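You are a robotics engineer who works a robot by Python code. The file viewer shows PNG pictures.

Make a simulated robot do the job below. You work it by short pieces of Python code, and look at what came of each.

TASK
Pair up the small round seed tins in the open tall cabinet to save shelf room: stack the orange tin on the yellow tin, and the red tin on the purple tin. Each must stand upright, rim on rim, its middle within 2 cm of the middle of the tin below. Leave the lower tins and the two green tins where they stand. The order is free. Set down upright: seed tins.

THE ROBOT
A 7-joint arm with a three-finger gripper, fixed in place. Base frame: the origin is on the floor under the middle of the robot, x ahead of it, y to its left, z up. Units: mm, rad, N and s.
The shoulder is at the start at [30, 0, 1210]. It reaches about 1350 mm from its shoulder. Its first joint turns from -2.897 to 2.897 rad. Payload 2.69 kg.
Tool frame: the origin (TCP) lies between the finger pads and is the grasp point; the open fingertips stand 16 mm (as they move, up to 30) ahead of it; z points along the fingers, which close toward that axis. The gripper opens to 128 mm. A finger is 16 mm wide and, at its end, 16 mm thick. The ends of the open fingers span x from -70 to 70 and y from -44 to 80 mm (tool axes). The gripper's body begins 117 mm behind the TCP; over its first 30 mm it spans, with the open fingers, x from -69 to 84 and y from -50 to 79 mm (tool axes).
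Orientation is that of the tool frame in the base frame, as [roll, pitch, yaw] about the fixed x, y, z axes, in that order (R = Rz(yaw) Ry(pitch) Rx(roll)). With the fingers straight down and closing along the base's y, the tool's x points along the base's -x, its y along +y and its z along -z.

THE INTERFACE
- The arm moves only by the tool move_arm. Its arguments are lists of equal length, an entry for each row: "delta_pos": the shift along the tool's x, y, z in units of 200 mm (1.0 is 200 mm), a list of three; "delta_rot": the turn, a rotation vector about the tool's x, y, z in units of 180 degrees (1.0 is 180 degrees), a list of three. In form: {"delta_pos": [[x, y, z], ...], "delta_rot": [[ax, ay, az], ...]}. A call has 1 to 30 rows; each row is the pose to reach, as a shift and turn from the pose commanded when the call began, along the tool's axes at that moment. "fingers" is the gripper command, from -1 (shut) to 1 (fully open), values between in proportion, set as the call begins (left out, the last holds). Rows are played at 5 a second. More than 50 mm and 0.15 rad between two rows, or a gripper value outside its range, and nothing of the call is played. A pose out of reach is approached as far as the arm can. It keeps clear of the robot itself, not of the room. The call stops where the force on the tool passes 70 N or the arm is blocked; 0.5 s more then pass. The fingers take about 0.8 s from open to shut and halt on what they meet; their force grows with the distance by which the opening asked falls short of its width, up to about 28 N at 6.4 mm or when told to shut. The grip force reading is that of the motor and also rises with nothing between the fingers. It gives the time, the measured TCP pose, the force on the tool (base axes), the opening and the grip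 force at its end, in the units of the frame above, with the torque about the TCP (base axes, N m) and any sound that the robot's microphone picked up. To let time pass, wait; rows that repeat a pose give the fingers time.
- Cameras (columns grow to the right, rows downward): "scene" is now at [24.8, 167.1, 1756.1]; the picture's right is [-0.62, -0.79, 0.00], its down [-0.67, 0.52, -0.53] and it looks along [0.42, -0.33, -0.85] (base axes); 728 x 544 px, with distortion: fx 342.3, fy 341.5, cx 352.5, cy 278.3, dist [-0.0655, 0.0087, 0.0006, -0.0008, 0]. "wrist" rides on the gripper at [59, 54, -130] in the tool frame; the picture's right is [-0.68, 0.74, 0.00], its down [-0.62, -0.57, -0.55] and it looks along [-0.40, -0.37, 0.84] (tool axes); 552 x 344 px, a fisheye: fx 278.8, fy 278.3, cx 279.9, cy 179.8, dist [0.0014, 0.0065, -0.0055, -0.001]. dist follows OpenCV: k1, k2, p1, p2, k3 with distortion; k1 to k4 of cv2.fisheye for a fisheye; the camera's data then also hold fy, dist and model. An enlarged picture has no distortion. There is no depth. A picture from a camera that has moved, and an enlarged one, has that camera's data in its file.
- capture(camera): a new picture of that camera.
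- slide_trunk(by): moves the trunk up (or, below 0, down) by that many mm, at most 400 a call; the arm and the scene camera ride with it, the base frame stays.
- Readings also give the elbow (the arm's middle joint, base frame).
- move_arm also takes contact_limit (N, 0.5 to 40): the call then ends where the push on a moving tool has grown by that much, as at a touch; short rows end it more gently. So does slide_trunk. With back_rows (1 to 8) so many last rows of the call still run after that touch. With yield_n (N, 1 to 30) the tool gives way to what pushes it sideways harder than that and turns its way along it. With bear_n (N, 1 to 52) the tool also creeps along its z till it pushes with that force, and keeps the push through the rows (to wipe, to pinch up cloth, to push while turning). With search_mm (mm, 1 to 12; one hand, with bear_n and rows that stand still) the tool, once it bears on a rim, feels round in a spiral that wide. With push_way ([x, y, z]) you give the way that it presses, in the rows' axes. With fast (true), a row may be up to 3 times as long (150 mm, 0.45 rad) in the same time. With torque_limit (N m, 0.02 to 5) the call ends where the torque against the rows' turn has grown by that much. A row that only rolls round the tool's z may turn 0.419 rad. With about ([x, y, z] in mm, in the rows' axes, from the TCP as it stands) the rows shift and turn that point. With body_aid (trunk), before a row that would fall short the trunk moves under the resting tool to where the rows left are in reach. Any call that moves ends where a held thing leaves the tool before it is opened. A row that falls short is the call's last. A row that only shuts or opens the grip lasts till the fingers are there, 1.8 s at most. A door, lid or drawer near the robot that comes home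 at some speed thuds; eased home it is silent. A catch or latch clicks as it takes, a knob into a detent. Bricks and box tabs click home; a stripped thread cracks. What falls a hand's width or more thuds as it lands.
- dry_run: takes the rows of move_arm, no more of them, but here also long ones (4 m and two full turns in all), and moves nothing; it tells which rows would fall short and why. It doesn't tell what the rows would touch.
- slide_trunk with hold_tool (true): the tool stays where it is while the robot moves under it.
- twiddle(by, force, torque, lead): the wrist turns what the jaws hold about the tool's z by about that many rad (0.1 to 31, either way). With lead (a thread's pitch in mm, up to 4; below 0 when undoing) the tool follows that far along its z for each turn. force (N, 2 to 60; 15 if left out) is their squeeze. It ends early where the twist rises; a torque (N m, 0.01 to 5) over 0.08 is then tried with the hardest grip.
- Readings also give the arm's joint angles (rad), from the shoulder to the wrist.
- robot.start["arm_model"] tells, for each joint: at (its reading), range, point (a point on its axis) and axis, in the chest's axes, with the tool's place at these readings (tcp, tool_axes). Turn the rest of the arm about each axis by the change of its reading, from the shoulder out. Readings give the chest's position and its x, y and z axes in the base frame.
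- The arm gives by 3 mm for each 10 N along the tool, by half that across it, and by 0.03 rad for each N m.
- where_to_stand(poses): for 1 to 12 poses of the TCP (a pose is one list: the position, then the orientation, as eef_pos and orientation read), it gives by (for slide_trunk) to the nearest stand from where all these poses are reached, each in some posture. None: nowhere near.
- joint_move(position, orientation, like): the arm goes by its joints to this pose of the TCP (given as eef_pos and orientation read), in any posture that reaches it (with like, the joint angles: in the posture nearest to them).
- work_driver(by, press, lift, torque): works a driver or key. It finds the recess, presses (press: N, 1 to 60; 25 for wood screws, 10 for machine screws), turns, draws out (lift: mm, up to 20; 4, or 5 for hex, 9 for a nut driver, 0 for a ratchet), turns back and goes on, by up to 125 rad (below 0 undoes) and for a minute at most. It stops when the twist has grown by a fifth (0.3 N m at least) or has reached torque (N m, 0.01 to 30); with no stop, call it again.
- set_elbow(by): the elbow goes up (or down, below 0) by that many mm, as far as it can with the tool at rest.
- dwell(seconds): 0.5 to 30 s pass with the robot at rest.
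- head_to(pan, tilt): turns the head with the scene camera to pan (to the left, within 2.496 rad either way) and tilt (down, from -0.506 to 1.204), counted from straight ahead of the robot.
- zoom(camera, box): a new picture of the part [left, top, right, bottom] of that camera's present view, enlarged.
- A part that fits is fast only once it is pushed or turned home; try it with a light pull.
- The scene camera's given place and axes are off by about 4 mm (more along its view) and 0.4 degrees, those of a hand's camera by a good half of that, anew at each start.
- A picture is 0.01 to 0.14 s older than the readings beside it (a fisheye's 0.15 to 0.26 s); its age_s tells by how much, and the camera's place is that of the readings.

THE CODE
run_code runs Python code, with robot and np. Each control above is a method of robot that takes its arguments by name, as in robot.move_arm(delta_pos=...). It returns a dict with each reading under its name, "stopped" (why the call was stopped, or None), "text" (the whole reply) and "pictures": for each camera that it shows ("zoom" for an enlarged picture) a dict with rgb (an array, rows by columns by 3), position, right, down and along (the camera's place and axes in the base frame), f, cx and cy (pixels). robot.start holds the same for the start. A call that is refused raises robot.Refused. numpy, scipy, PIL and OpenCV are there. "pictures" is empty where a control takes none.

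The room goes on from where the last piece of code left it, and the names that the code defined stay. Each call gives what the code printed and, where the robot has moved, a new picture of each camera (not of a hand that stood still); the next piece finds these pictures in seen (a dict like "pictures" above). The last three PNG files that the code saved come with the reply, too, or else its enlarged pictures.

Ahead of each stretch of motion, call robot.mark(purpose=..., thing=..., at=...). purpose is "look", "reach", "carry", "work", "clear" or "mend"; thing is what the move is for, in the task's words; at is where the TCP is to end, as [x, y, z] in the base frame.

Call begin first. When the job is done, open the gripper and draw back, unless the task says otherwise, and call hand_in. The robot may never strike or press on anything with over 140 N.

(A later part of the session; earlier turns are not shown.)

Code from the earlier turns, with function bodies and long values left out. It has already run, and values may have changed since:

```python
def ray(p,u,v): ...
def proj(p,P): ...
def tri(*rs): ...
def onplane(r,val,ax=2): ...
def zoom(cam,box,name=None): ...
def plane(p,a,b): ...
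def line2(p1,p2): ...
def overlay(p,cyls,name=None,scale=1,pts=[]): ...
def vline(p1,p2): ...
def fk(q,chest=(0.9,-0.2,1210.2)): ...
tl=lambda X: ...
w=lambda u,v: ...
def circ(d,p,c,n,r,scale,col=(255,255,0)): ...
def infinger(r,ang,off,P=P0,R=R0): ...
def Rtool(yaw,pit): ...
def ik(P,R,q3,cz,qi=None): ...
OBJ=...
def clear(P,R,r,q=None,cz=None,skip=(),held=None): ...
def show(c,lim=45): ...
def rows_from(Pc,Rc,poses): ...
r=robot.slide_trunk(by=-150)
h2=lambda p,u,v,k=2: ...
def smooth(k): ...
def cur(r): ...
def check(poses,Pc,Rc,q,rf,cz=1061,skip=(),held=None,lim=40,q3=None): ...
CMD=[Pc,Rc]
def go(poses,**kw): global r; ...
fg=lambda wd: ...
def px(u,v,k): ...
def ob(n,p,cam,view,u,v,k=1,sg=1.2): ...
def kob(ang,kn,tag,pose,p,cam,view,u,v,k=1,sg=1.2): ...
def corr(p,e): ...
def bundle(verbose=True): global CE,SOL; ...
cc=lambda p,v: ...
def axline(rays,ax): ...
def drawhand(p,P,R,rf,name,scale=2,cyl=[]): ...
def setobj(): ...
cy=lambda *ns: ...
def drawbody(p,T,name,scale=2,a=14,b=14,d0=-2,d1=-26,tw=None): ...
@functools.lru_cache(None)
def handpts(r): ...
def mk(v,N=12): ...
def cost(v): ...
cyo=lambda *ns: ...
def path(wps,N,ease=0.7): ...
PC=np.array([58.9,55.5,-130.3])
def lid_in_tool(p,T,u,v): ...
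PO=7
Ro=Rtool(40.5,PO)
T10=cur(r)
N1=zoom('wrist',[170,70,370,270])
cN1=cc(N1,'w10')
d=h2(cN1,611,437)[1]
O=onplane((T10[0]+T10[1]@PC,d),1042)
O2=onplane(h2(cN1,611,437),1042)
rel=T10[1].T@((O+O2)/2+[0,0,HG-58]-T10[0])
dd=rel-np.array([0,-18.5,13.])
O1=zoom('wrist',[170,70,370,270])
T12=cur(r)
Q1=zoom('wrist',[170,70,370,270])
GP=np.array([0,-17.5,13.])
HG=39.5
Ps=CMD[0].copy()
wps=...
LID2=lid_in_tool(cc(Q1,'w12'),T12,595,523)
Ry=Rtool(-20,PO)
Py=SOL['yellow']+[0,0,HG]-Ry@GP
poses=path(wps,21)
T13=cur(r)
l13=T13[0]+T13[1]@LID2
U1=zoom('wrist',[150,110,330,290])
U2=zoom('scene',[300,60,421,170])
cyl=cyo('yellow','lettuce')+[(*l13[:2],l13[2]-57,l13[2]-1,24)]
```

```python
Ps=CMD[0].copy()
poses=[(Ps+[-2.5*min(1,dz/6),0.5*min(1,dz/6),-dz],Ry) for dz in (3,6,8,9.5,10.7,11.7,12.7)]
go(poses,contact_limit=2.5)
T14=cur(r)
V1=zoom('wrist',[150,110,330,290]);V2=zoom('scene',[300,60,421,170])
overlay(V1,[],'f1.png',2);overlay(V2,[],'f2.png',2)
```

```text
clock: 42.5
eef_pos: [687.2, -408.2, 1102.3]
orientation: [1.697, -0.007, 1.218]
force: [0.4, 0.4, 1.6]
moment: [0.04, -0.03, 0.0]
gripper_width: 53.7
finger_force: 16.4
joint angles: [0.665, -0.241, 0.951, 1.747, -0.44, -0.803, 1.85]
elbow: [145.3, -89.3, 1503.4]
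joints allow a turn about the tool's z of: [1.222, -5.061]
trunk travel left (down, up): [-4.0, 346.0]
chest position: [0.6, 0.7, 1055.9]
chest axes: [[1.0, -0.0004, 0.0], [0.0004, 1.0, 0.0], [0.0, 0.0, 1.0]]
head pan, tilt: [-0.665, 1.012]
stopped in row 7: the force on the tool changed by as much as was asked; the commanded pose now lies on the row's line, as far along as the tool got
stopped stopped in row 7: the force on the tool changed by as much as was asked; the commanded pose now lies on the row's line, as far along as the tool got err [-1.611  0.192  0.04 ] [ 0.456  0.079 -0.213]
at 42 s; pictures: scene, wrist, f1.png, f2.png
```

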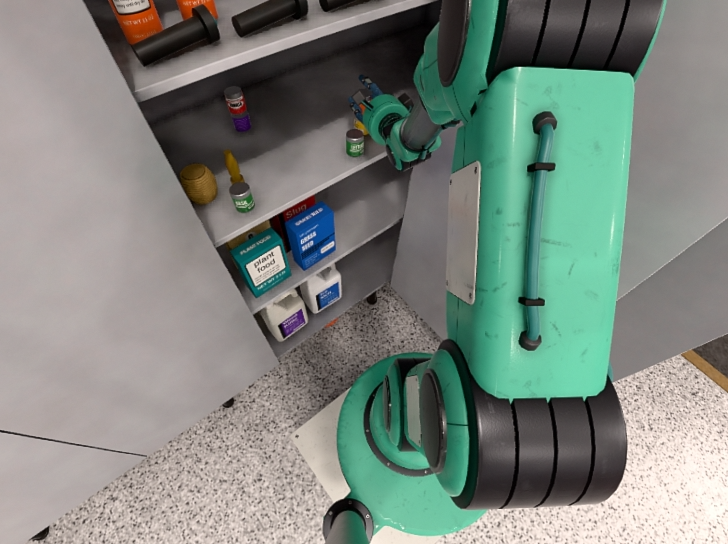

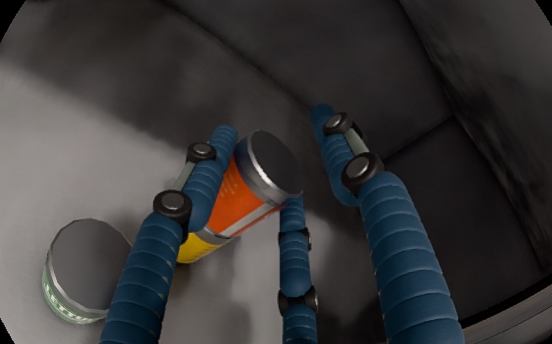

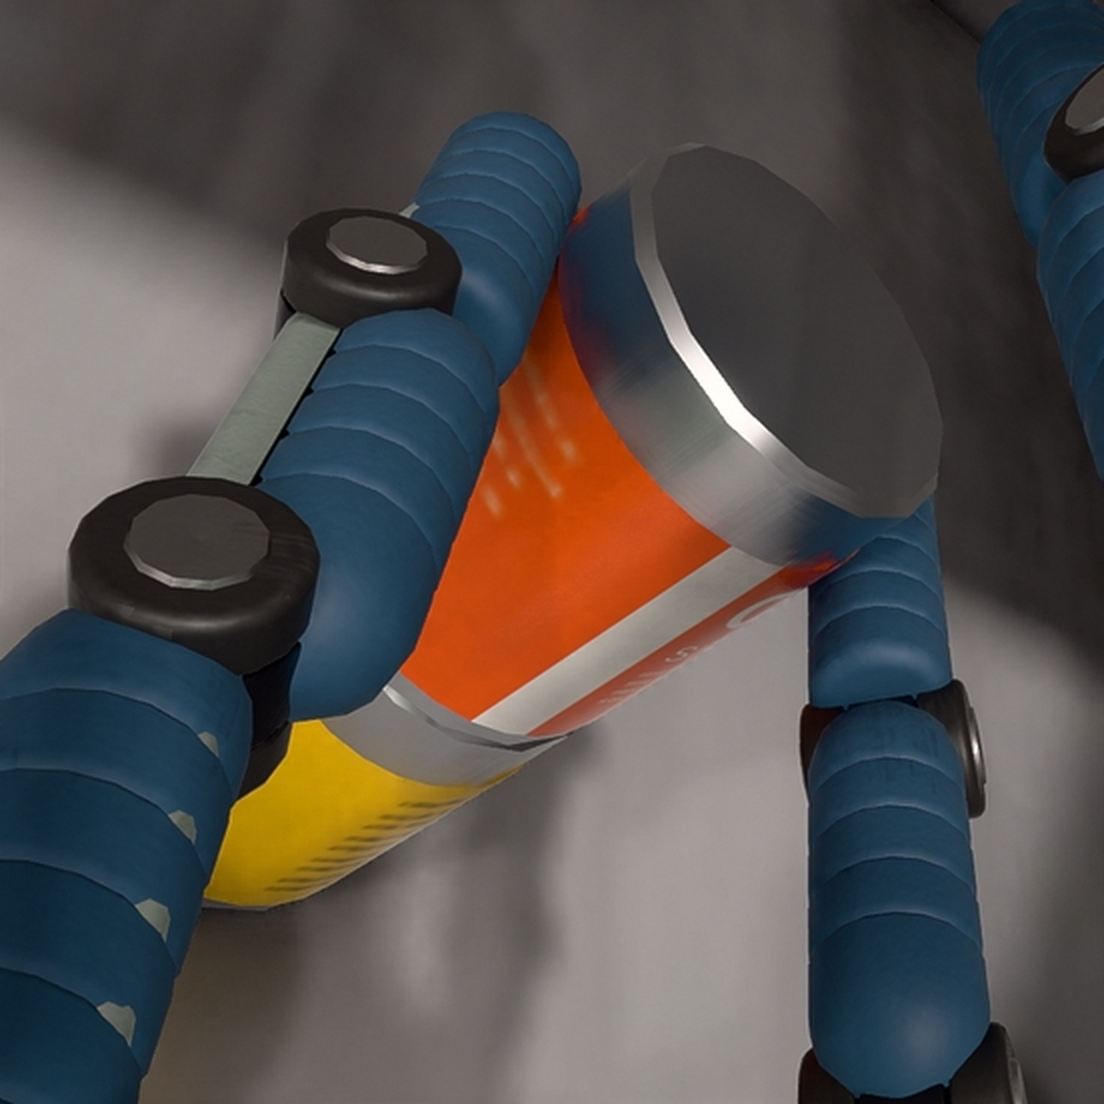

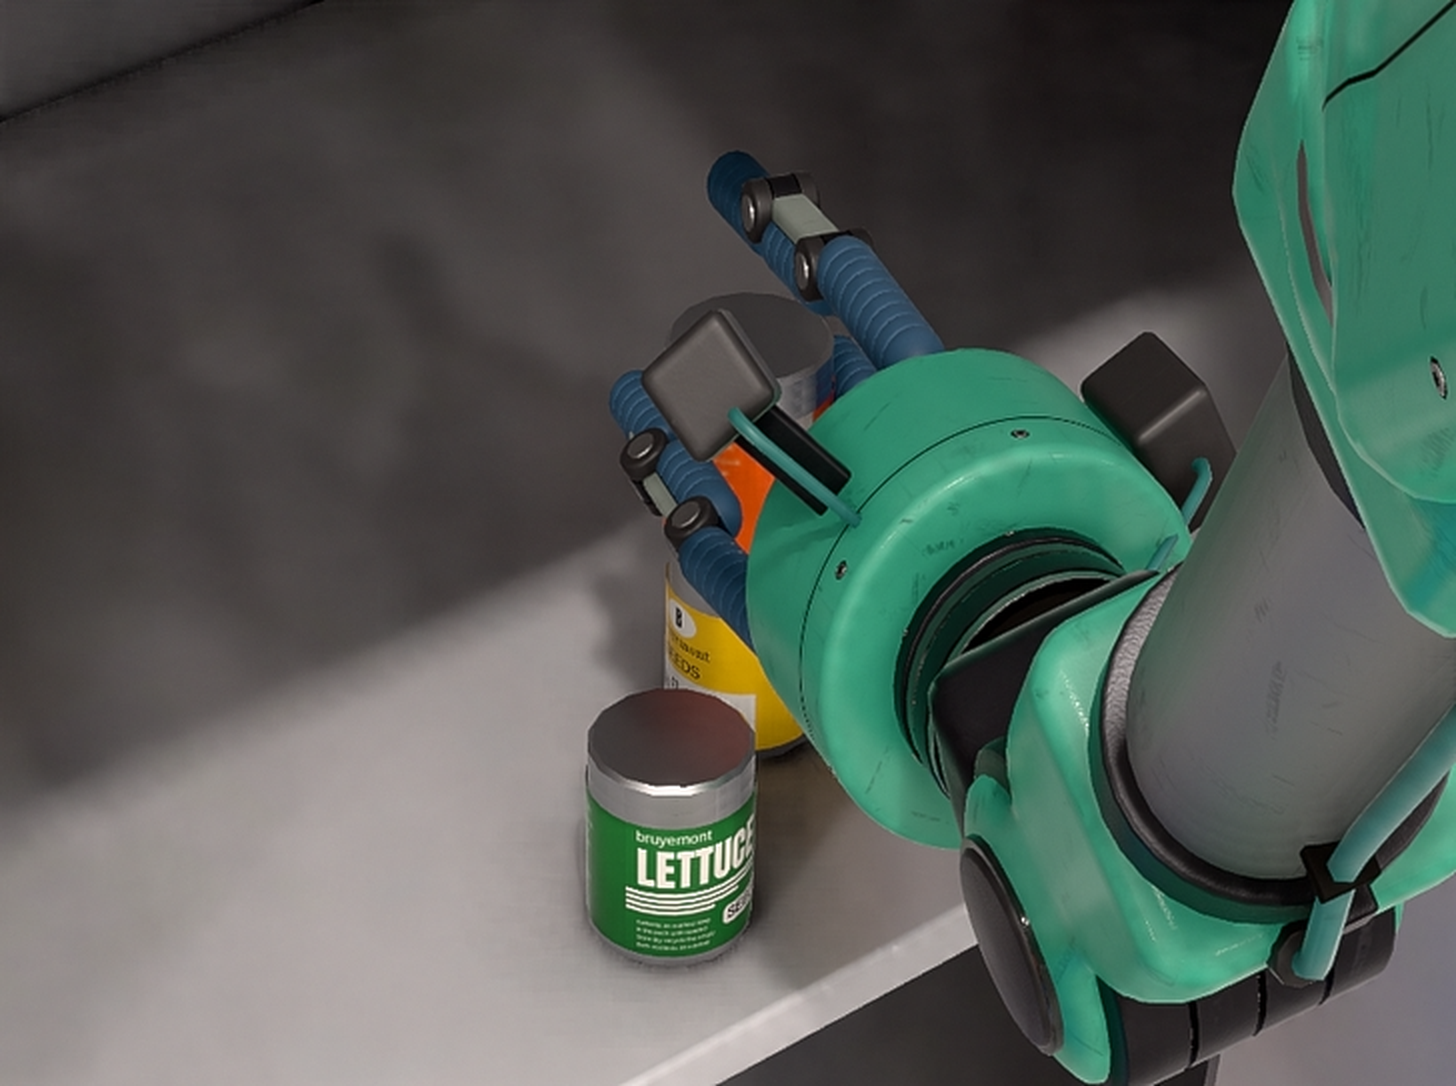

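```python
OBJ['orange']=[*SOL['yellow'][:2],24,1100]
CMD[1]=Ry;Ps=CMD[0].copy()
Pe=np.array([500,-335,1150.])
poses=path([[*Ps,-20,PO],[*(Ps-60*Ry[:,2]+[0,0,8]),-20,PO],[*Pe,-20,PO]],9)
cl=[clear(P,R,72) for P,R in poses];print([show(c,35) for c in cl],show(clear(Ps,Ry,50)))
wide=128 if min(min(c.values()) for c in cl)>12 else 84
robot.mark(purpose='clear',thing='orange tin',at=Pe.tolist())
go([tuple(CMD)],fingers=fg(84))
assert r['gripper_width']>78
go(poses,fingers=fg(wide))
X1=zoom('scene',[165,65,405,235]);X2=zoom('wrist',[170,30,330,190]);X3=zoom('scene',[300,70,421,170])
overlay(cc(X1,'s15'),cyo('red','purple','basil','lettuce','yellow','orange'),'f1.png',2);overlay(cc(X2,'w15'),cyo('yellow','orange','lettuce'),'f2.png',2);overlay(X3,[],'g1.png',1)
```

```text
[{'lettuce': 16.8, 'rwall': 21.8, 'orange': 32.6, 'rdoor': 34.4}, {'lettuce': 20.2, 'rwall': 28.4, 'rdoor': 29.3}, {'lettuce': 26.6, 'rdoor': 34.9}, {'rdoor': 33.4}, {}, {}, {}, {}, {}] {'orange': 10.4, 'lettuce': 25.8, 'yellow': 29.7, 'rwall': 31.8}
clock: 43.4
eef_pos: [687.7, -408.5, 1101.7]
orientation: [1.697, -0.007, 1.218]
force: [-0.6, -0.4, 0.4]
mean force: [-0.19, 0.05, 1.24]
moment: [0.0, 0.01, 0.03]
gripper_width: 83.5
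finger_force: 0.1
joint angles: [0.665, -0.241, 0.953, 1.747, -0.44, -0.803, 1.85]
elbow: [145.3, -92.3, 1502.3]
joints allow a turn about the tool's z of: [1.222, -5.061]
trunk travel left (down, up): [-4.0, 346.0]
chest position: [0.7, 0.7, 1055.9]
chest axes: [[1.0, -0.0004, -0.0001], [0.0004, 1.0, 0.0], [0.0001, 0.0, 1.0]]
head pan, tilt: [-0.665, 1.012]
stopped None err [ 0.5 -0.3 -0.6] [ 0.456  0.079 -0.213]
clock: 45.6
eef_pos: [501.3, -331.5, 1150.9]
orientation: [1.7, 0.002, 1.216]
force: [-1.0, 0.2, -0.4]
moment: [-0.01, -0.01, -0.01]
gripper_width: 128.0
finger_force: 0.0
joint angles: [0.838, -0.611, 0.84, 2.196, -0.675, -0.831, 1.997]
elbow: [-4.4, 39.2, 1539.7]
joints allow a turn about the tool's z of: [1.047, -5.411]
trunk travel left (down, up): [-4.0, 346.0]
chest position: [0.5, 0.8, 1055.9]
chest axes: [[1.0, -0.0004, 0.0001], [0.0004, 1.0, -0.0001], [-0.0001, 0.0001, 1.0]]
head pan, tilt: [-0.665, 1.012]
stopped None err [1.3 3.5 0.9] [ 0.031  0.418 -0.329]
at 46 s; pictures: scene, wrist, f1.png, f2.png, g1.png
```

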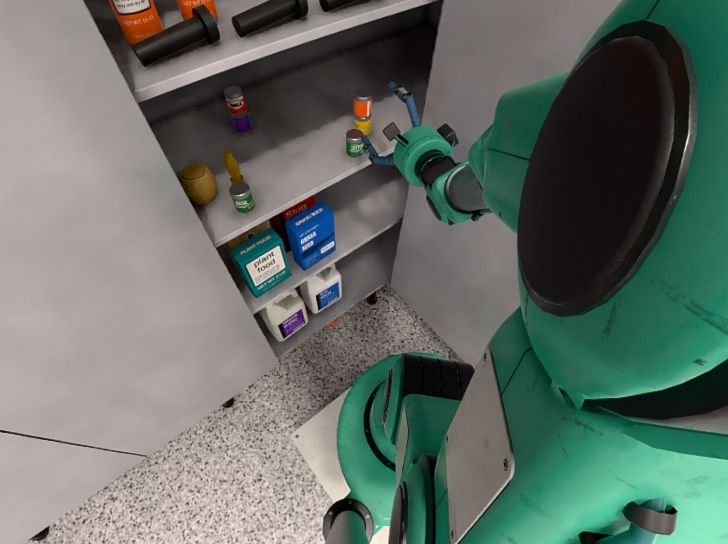

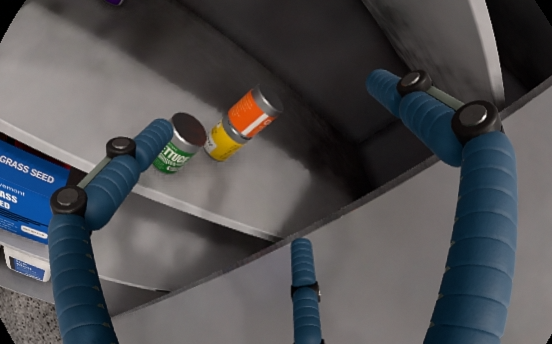

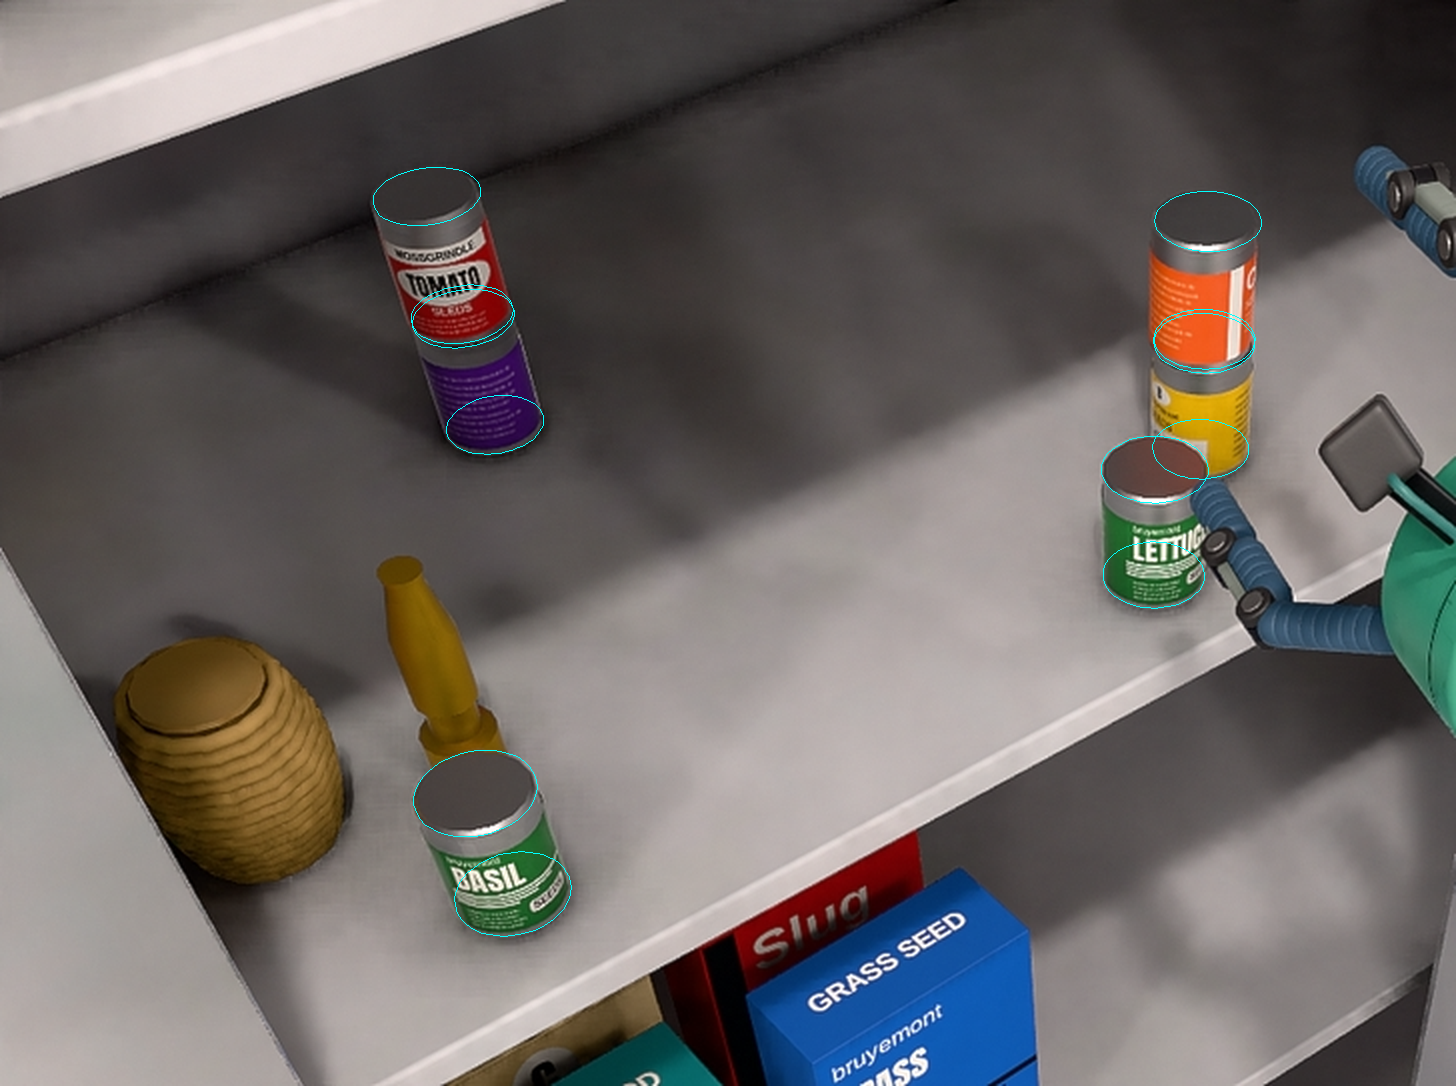

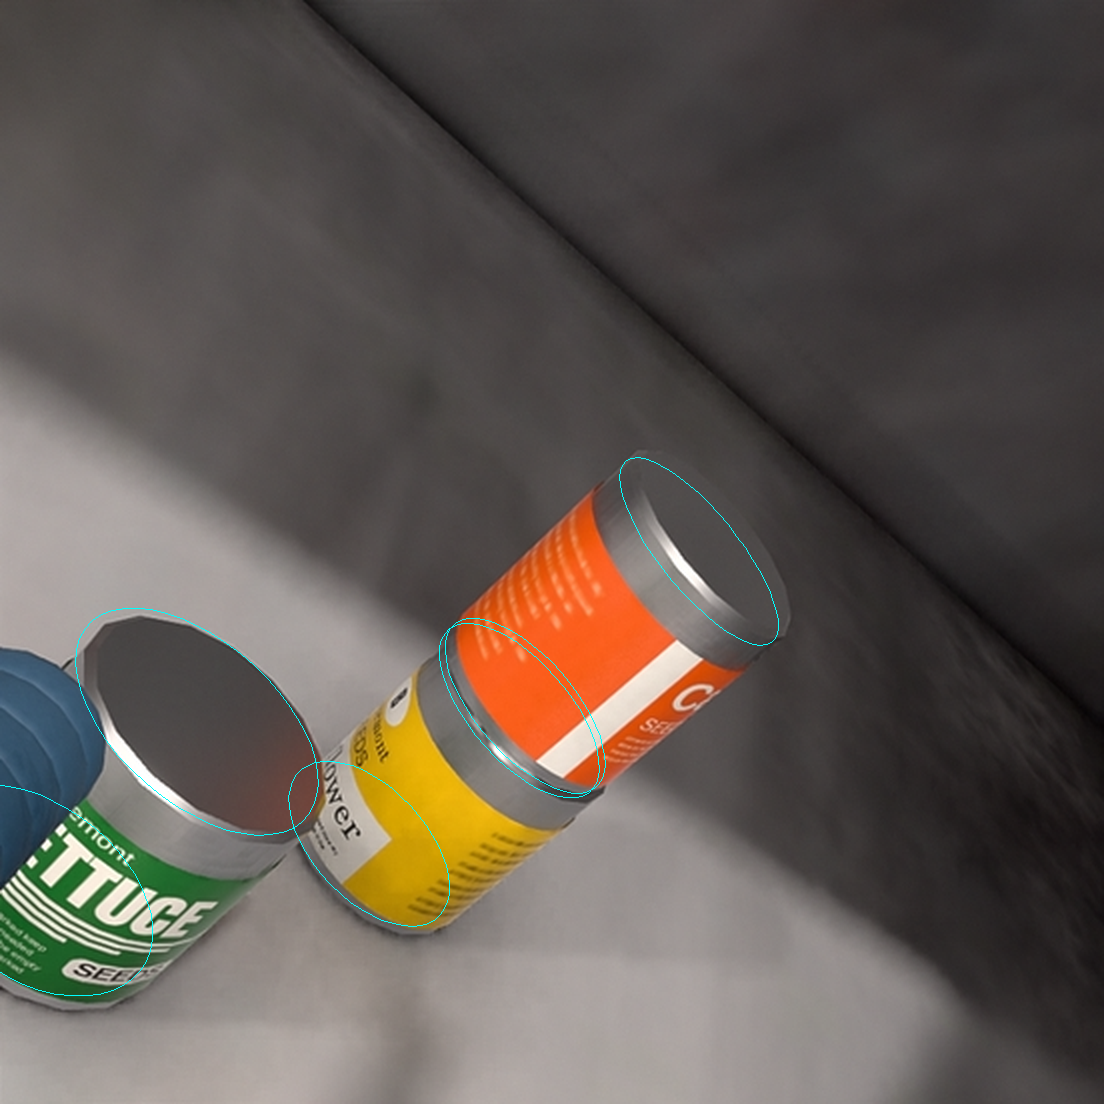

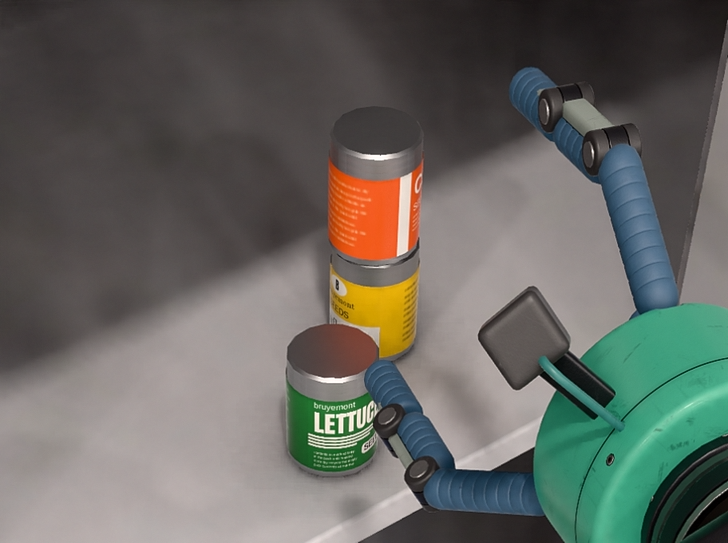

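Request:
hand_in()

```text
Handed in.
```

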